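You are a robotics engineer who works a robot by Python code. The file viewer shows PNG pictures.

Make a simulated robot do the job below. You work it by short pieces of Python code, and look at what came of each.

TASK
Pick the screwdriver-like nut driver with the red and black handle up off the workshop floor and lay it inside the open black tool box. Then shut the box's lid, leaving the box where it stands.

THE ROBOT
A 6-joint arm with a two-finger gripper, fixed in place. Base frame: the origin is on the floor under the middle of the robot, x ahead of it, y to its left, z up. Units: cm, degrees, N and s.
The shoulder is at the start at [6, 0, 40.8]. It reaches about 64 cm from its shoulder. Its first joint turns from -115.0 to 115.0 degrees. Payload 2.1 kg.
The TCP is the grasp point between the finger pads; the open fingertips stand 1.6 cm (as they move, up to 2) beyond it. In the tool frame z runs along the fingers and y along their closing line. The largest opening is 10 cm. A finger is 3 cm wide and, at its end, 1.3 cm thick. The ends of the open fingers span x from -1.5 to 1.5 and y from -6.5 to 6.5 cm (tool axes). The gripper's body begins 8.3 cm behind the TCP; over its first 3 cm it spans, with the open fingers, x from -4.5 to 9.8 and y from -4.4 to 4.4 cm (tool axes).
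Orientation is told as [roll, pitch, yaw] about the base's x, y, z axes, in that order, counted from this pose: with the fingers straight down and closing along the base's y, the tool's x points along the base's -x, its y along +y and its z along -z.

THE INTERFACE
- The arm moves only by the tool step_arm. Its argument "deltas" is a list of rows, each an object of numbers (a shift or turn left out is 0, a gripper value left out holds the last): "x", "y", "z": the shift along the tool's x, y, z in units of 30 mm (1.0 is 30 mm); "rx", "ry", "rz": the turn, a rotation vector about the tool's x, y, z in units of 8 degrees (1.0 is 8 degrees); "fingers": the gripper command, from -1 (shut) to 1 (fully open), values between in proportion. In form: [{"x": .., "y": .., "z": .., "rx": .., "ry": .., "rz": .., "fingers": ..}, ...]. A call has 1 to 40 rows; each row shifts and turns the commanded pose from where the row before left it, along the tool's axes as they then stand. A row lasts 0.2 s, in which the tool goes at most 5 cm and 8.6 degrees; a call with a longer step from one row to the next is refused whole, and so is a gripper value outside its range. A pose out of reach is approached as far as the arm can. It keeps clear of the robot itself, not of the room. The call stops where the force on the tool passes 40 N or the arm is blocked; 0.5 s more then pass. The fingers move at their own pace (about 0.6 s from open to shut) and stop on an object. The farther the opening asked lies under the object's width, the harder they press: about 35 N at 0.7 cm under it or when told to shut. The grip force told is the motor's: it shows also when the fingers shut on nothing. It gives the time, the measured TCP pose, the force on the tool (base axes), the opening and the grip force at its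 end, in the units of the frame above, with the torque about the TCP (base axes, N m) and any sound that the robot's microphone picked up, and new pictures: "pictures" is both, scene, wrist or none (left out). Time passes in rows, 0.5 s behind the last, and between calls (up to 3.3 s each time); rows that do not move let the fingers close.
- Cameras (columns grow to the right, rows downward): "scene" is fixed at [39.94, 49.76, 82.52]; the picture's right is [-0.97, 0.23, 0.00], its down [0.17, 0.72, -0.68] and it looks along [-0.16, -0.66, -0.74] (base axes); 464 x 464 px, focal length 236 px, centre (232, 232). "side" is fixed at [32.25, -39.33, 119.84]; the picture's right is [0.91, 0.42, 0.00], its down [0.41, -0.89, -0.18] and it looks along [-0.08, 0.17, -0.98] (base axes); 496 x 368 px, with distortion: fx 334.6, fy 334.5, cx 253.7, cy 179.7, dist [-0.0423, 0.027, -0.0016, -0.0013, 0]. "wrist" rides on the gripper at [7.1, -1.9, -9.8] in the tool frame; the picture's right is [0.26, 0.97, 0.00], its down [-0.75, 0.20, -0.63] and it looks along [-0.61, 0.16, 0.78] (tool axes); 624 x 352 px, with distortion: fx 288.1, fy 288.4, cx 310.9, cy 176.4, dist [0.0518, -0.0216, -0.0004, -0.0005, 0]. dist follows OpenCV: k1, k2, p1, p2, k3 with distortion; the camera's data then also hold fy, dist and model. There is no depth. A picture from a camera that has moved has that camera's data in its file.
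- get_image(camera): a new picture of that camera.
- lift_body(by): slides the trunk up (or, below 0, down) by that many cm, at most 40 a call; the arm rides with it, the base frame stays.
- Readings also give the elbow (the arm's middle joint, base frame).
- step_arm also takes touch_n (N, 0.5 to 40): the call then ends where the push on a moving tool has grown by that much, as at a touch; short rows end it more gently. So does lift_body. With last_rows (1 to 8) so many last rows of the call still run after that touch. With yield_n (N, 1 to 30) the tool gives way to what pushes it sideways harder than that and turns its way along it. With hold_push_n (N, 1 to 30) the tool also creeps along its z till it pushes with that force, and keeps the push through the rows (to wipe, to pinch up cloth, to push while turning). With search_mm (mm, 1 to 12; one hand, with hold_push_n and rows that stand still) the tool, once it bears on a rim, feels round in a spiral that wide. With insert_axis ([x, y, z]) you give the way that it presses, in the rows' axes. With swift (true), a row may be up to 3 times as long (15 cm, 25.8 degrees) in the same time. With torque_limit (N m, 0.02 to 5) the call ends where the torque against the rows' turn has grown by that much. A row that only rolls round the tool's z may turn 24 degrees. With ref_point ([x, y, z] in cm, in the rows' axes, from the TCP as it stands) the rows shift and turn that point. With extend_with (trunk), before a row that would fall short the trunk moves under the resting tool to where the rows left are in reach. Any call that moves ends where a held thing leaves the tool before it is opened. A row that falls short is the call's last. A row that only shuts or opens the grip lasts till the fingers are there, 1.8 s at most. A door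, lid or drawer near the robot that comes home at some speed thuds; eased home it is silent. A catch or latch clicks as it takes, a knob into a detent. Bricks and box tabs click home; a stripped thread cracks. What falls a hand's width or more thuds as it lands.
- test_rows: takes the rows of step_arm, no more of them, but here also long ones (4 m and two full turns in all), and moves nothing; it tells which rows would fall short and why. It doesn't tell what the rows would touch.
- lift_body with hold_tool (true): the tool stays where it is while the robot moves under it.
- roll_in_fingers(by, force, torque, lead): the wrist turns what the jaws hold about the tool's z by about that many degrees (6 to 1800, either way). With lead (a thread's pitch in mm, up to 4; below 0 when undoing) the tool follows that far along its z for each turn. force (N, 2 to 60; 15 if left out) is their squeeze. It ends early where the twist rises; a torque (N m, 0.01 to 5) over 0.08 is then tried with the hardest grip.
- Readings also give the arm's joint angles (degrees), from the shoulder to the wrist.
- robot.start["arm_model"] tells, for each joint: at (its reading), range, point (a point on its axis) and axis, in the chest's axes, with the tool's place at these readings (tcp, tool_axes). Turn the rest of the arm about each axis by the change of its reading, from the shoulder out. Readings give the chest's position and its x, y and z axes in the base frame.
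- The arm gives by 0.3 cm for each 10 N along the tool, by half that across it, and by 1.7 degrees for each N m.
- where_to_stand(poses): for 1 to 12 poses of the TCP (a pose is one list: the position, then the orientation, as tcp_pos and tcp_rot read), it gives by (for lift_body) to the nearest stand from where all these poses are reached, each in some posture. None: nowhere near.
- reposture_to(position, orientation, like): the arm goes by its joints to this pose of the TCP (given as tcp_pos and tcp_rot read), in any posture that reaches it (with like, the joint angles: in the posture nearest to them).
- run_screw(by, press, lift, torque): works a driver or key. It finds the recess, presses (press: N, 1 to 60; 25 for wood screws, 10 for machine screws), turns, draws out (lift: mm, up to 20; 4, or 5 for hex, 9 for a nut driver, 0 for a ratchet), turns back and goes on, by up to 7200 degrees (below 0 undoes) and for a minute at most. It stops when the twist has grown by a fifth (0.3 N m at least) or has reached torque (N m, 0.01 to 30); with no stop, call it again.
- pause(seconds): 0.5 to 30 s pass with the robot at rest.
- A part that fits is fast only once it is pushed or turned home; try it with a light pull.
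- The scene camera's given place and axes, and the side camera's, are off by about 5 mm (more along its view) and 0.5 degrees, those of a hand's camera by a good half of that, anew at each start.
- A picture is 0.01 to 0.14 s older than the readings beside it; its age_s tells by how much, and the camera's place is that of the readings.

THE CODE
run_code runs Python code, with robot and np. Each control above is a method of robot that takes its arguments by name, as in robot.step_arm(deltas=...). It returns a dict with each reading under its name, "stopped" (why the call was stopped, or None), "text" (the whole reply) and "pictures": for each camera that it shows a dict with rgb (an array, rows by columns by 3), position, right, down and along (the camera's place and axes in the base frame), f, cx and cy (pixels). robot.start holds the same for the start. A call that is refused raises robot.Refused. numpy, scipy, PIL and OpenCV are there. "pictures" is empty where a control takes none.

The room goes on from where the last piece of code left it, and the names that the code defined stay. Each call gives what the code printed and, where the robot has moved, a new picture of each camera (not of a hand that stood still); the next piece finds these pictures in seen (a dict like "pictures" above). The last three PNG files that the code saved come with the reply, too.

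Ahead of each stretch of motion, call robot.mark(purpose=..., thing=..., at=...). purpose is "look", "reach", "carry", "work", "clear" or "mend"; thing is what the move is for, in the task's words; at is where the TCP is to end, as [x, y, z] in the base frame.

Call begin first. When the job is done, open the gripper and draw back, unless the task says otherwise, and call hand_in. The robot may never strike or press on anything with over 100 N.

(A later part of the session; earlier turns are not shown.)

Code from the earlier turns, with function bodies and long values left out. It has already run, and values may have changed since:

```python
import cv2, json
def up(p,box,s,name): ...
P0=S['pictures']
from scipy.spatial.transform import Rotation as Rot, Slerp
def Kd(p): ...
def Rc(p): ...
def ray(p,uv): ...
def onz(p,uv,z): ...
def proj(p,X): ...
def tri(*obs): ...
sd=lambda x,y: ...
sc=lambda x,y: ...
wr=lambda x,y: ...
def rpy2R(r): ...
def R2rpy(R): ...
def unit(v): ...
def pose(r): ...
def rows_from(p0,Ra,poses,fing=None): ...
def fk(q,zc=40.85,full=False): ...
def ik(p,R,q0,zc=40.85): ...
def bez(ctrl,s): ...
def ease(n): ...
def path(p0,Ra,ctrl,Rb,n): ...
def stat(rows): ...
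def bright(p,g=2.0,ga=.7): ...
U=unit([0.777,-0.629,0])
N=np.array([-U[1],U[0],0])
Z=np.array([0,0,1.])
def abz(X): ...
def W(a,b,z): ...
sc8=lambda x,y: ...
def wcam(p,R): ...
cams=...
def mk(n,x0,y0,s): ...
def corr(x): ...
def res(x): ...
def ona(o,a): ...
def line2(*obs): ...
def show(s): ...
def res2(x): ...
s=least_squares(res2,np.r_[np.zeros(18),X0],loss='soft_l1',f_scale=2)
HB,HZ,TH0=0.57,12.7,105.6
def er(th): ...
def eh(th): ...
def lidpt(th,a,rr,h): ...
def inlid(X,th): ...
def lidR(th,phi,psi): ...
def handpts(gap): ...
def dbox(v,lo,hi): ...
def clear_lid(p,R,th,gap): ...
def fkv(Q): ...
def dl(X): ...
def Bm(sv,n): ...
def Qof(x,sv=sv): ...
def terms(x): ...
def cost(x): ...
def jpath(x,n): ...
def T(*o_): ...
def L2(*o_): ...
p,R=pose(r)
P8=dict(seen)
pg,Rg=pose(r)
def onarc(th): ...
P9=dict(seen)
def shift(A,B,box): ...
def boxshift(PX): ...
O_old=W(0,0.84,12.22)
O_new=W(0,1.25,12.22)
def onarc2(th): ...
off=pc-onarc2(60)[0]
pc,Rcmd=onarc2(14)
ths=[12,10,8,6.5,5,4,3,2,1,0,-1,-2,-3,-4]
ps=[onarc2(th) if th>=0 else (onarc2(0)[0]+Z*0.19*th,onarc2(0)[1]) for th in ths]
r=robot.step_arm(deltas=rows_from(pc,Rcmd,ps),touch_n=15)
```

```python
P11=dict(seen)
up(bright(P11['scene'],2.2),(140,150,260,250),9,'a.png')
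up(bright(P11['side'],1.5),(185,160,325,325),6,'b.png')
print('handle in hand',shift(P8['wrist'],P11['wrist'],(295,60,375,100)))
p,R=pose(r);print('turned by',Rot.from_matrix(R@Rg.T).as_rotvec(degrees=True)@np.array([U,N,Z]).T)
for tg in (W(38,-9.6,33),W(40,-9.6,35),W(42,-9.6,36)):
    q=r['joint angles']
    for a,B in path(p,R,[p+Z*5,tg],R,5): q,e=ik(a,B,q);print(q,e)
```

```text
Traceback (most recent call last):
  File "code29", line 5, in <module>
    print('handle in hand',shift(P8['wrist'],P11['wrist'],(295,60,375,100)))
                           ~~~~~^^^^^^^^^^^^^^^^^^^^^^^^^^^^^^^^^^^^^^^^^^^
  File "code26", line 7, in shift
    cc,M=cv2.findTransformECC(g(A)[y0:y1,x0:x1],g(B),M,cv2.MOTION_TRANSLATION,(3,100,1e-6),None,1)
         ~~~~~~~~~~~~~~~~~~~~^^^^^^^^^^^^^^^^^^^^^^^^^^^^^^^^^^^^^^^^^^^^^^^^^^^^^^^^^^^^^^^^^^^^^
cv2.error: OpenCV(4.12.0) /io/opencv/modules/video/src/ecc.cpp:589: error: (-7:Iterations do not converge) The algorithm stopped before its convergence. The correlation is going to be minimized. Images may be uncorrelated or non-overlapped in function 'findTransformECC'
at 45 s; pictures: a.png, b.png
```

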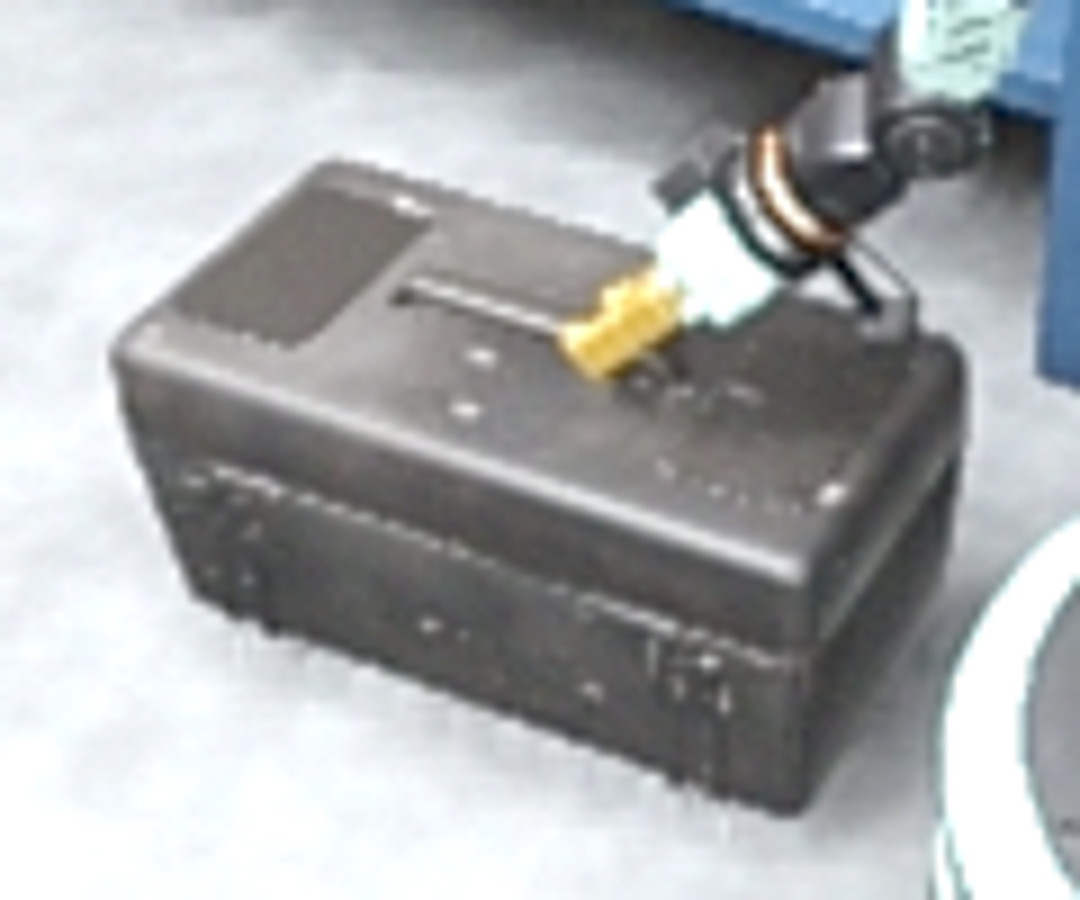

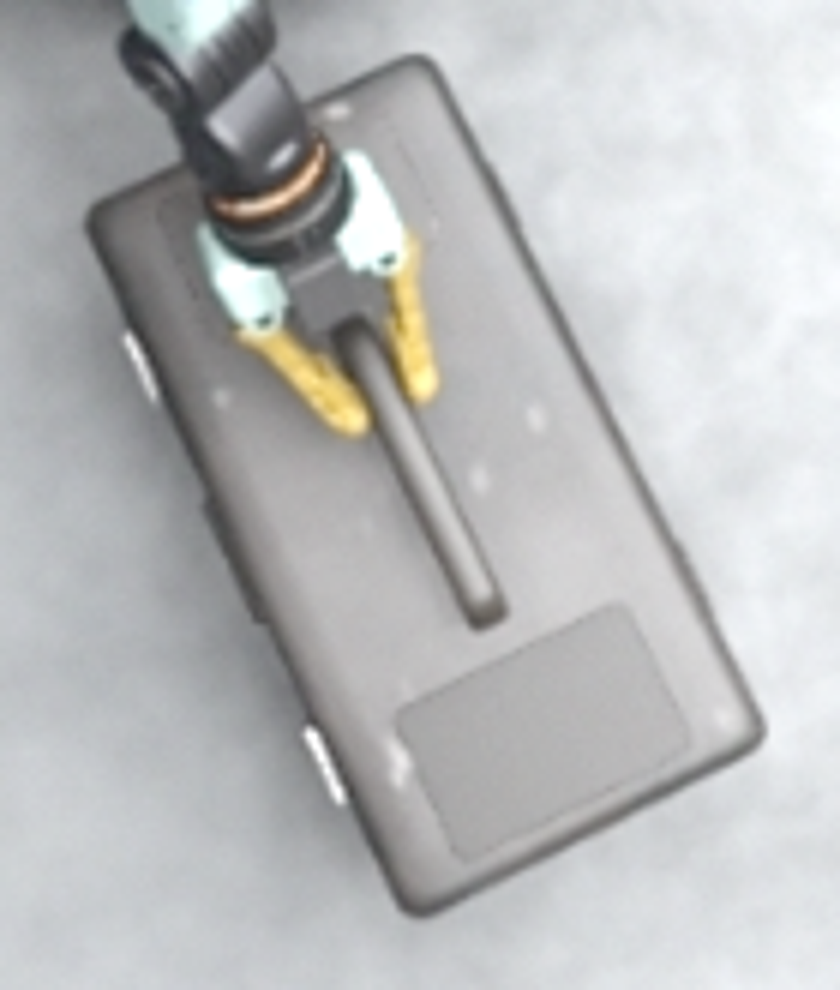

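```python
p,R=pose(r)
tg=W(41,-9.6,35)
ps=path(p,R,[p+Z*6,tg],R,10)
q=r['joint angles']
for a,B in ps: q,e=ik(a,B,q);print(q,e)
rows=[{'fingers':0.0}]+rows_from(p,R,ps,fing=[0,0]+[1]*8)
t=robot.test_rows(deltas=rows)['text'];print(t)
if 'every row' in t:
    robot.mark(purpose='clear',thing="box's lid",at=tg.round(1).tolist())
    r=robot.step_arm(deltas=rows);print(r['text'])
```

```text
[ 68.7  45.2   0.  112.4 -54.3 -26.6  29.9] 0.0
[ 68.8  43.3   0.  112.9 -56.8 -25.8  32.7] 0.0
[ 68.9  40.    0.  113.7 -61.3 -24.6  37.6] 0.0
[ 69.1  35.7   0.  114.7 -68.4 -23.3  45.1] 0.0
[ 69.6  30.7   0.  115.6 -78.2 -22.4  55.3] 0.0
[ 70.2  25.4   0.  116.3 -89.9 -22.3  67.5] 0.0
[  70.9   20.5    0.   116.6 -101.5  -23.2   79.3] 0.0
[  71.6   16.6    0.   116.5 -110.4  -24.8   88.6] 0.0
[  72.1   14.1    0.   116.2 -115.8  -26.2   94.2] 0.0
[  72.3   13.2    0.   116.1 -117.6  -26.8   96. ] 0.0
every row is in reach
t: 49.3
tcp_pos: [25.78, -33.77, 34.89]
tcp_rot: [3.8, -42.8, -41.4]
contact_force: [0.5, 0.6, 0.7]
moment: [0.06, -0.02, 0.01]
finger_gap: 9.99
grip_force: 0.0
joint angles: [72.9, 14.7, 0.0, 113.7, -119.9, -28.3, 98.2]
elbow: [8.73, -8.36, 61.13]
joints allow a turn about the tool's z of: [70.0, -270.0]
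trunk travel left (down, up): [-4.3, 94.7]
chest position: [0.03, 0.02, 40.85]
chest axes: [[1.0, 0.0, 0.0], [0.0, 1.0, 0.0], [0.0, 0.0, 1.0]]
at 49 s; pictures: scene, wrist, side
```

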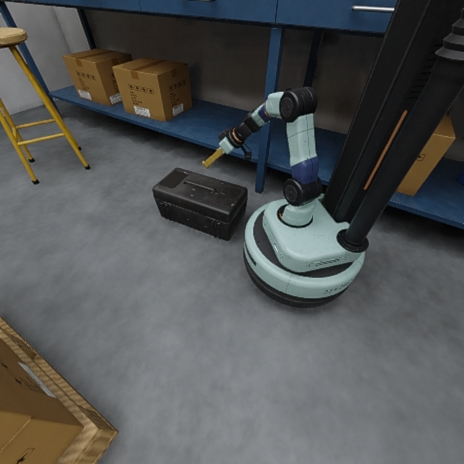

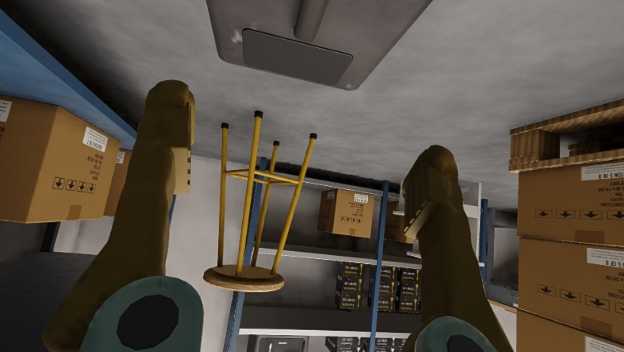

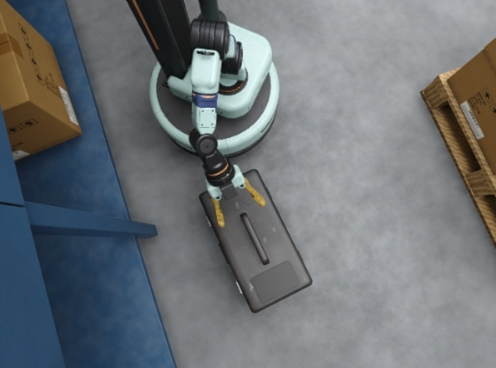

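```python
P12=dict(seen);cams['w12']=P12['wrist'];C=corr(s.x)
for nm,c,b in [('near foot','scene',(218,234,238,246)),('far foot','scene',(156,212,175,226))]:
    try: print(nm,shift(P0[c],P12[c],b))
    except Exception as e: print('fail')
try: print('lid since release',shift(P11['scene'],P12['scene'],(150,162,195,195)))
except Exception: print('fail')
S6=mk('sd',185,160,6);S9=mk('sc',140,150,9);W12=mk('w12',0,0,1)
for o_ in [(S6(398,712),W12(244,29)),(S6(620,602),W12(353,56)),(S6(463,860),W12(245,64))]:
    X,e=T(*o_);print(abz(X),e)
up(bright(P12['scene'],2.2),(140,150,260,250),9,'a.png')
```

```text
near foot (array([ 0.78, -0.33]), 0.968)
far foot (array([-0.72, -1.41]), 0.969)
lid since release (array([ 0.1 , -0.03]), 1.0)
[ 59.36 -16.07  18.04] [0.06, 0.06]
[59.57 -3.74 17.91] [0.04, 0.04]
[ 67.09 -16.31  17.92] [0.0, 0.0]
at 49 s; pictures: a.png
```

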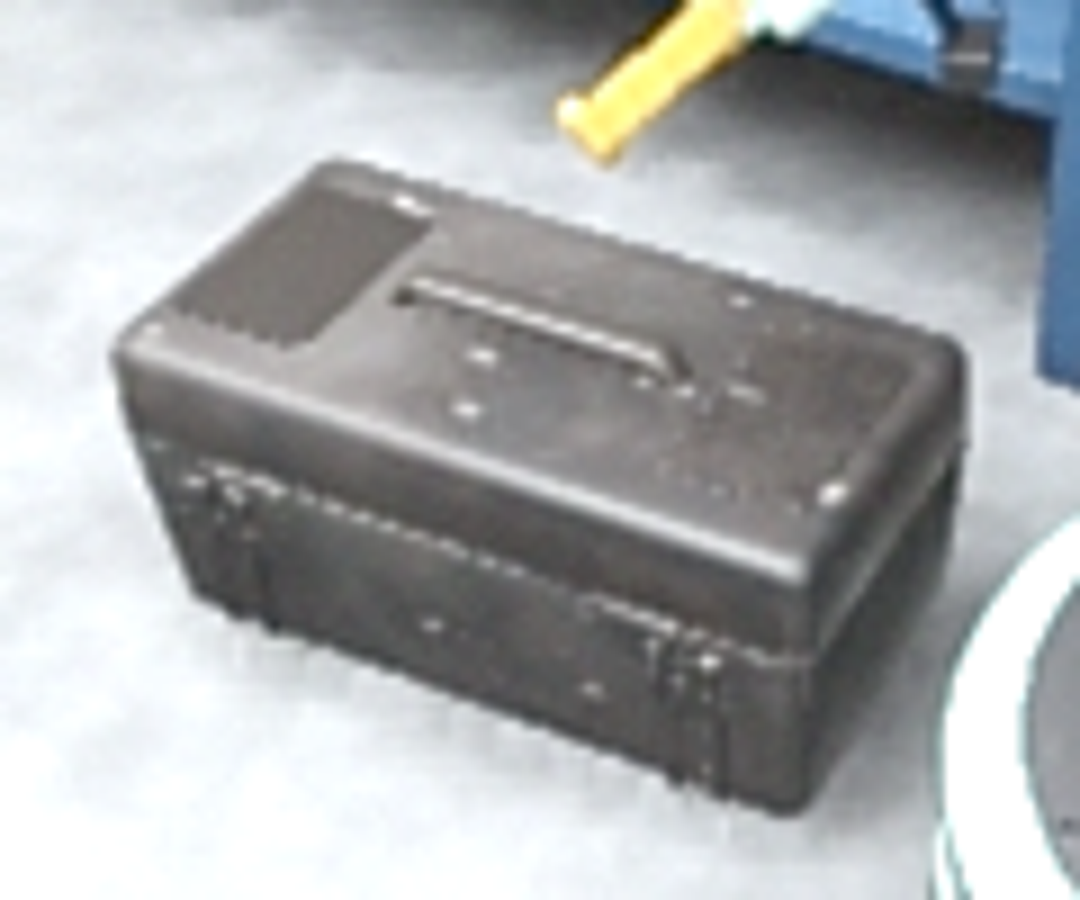

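Request:
hand_in()

```text
Handed in.
```

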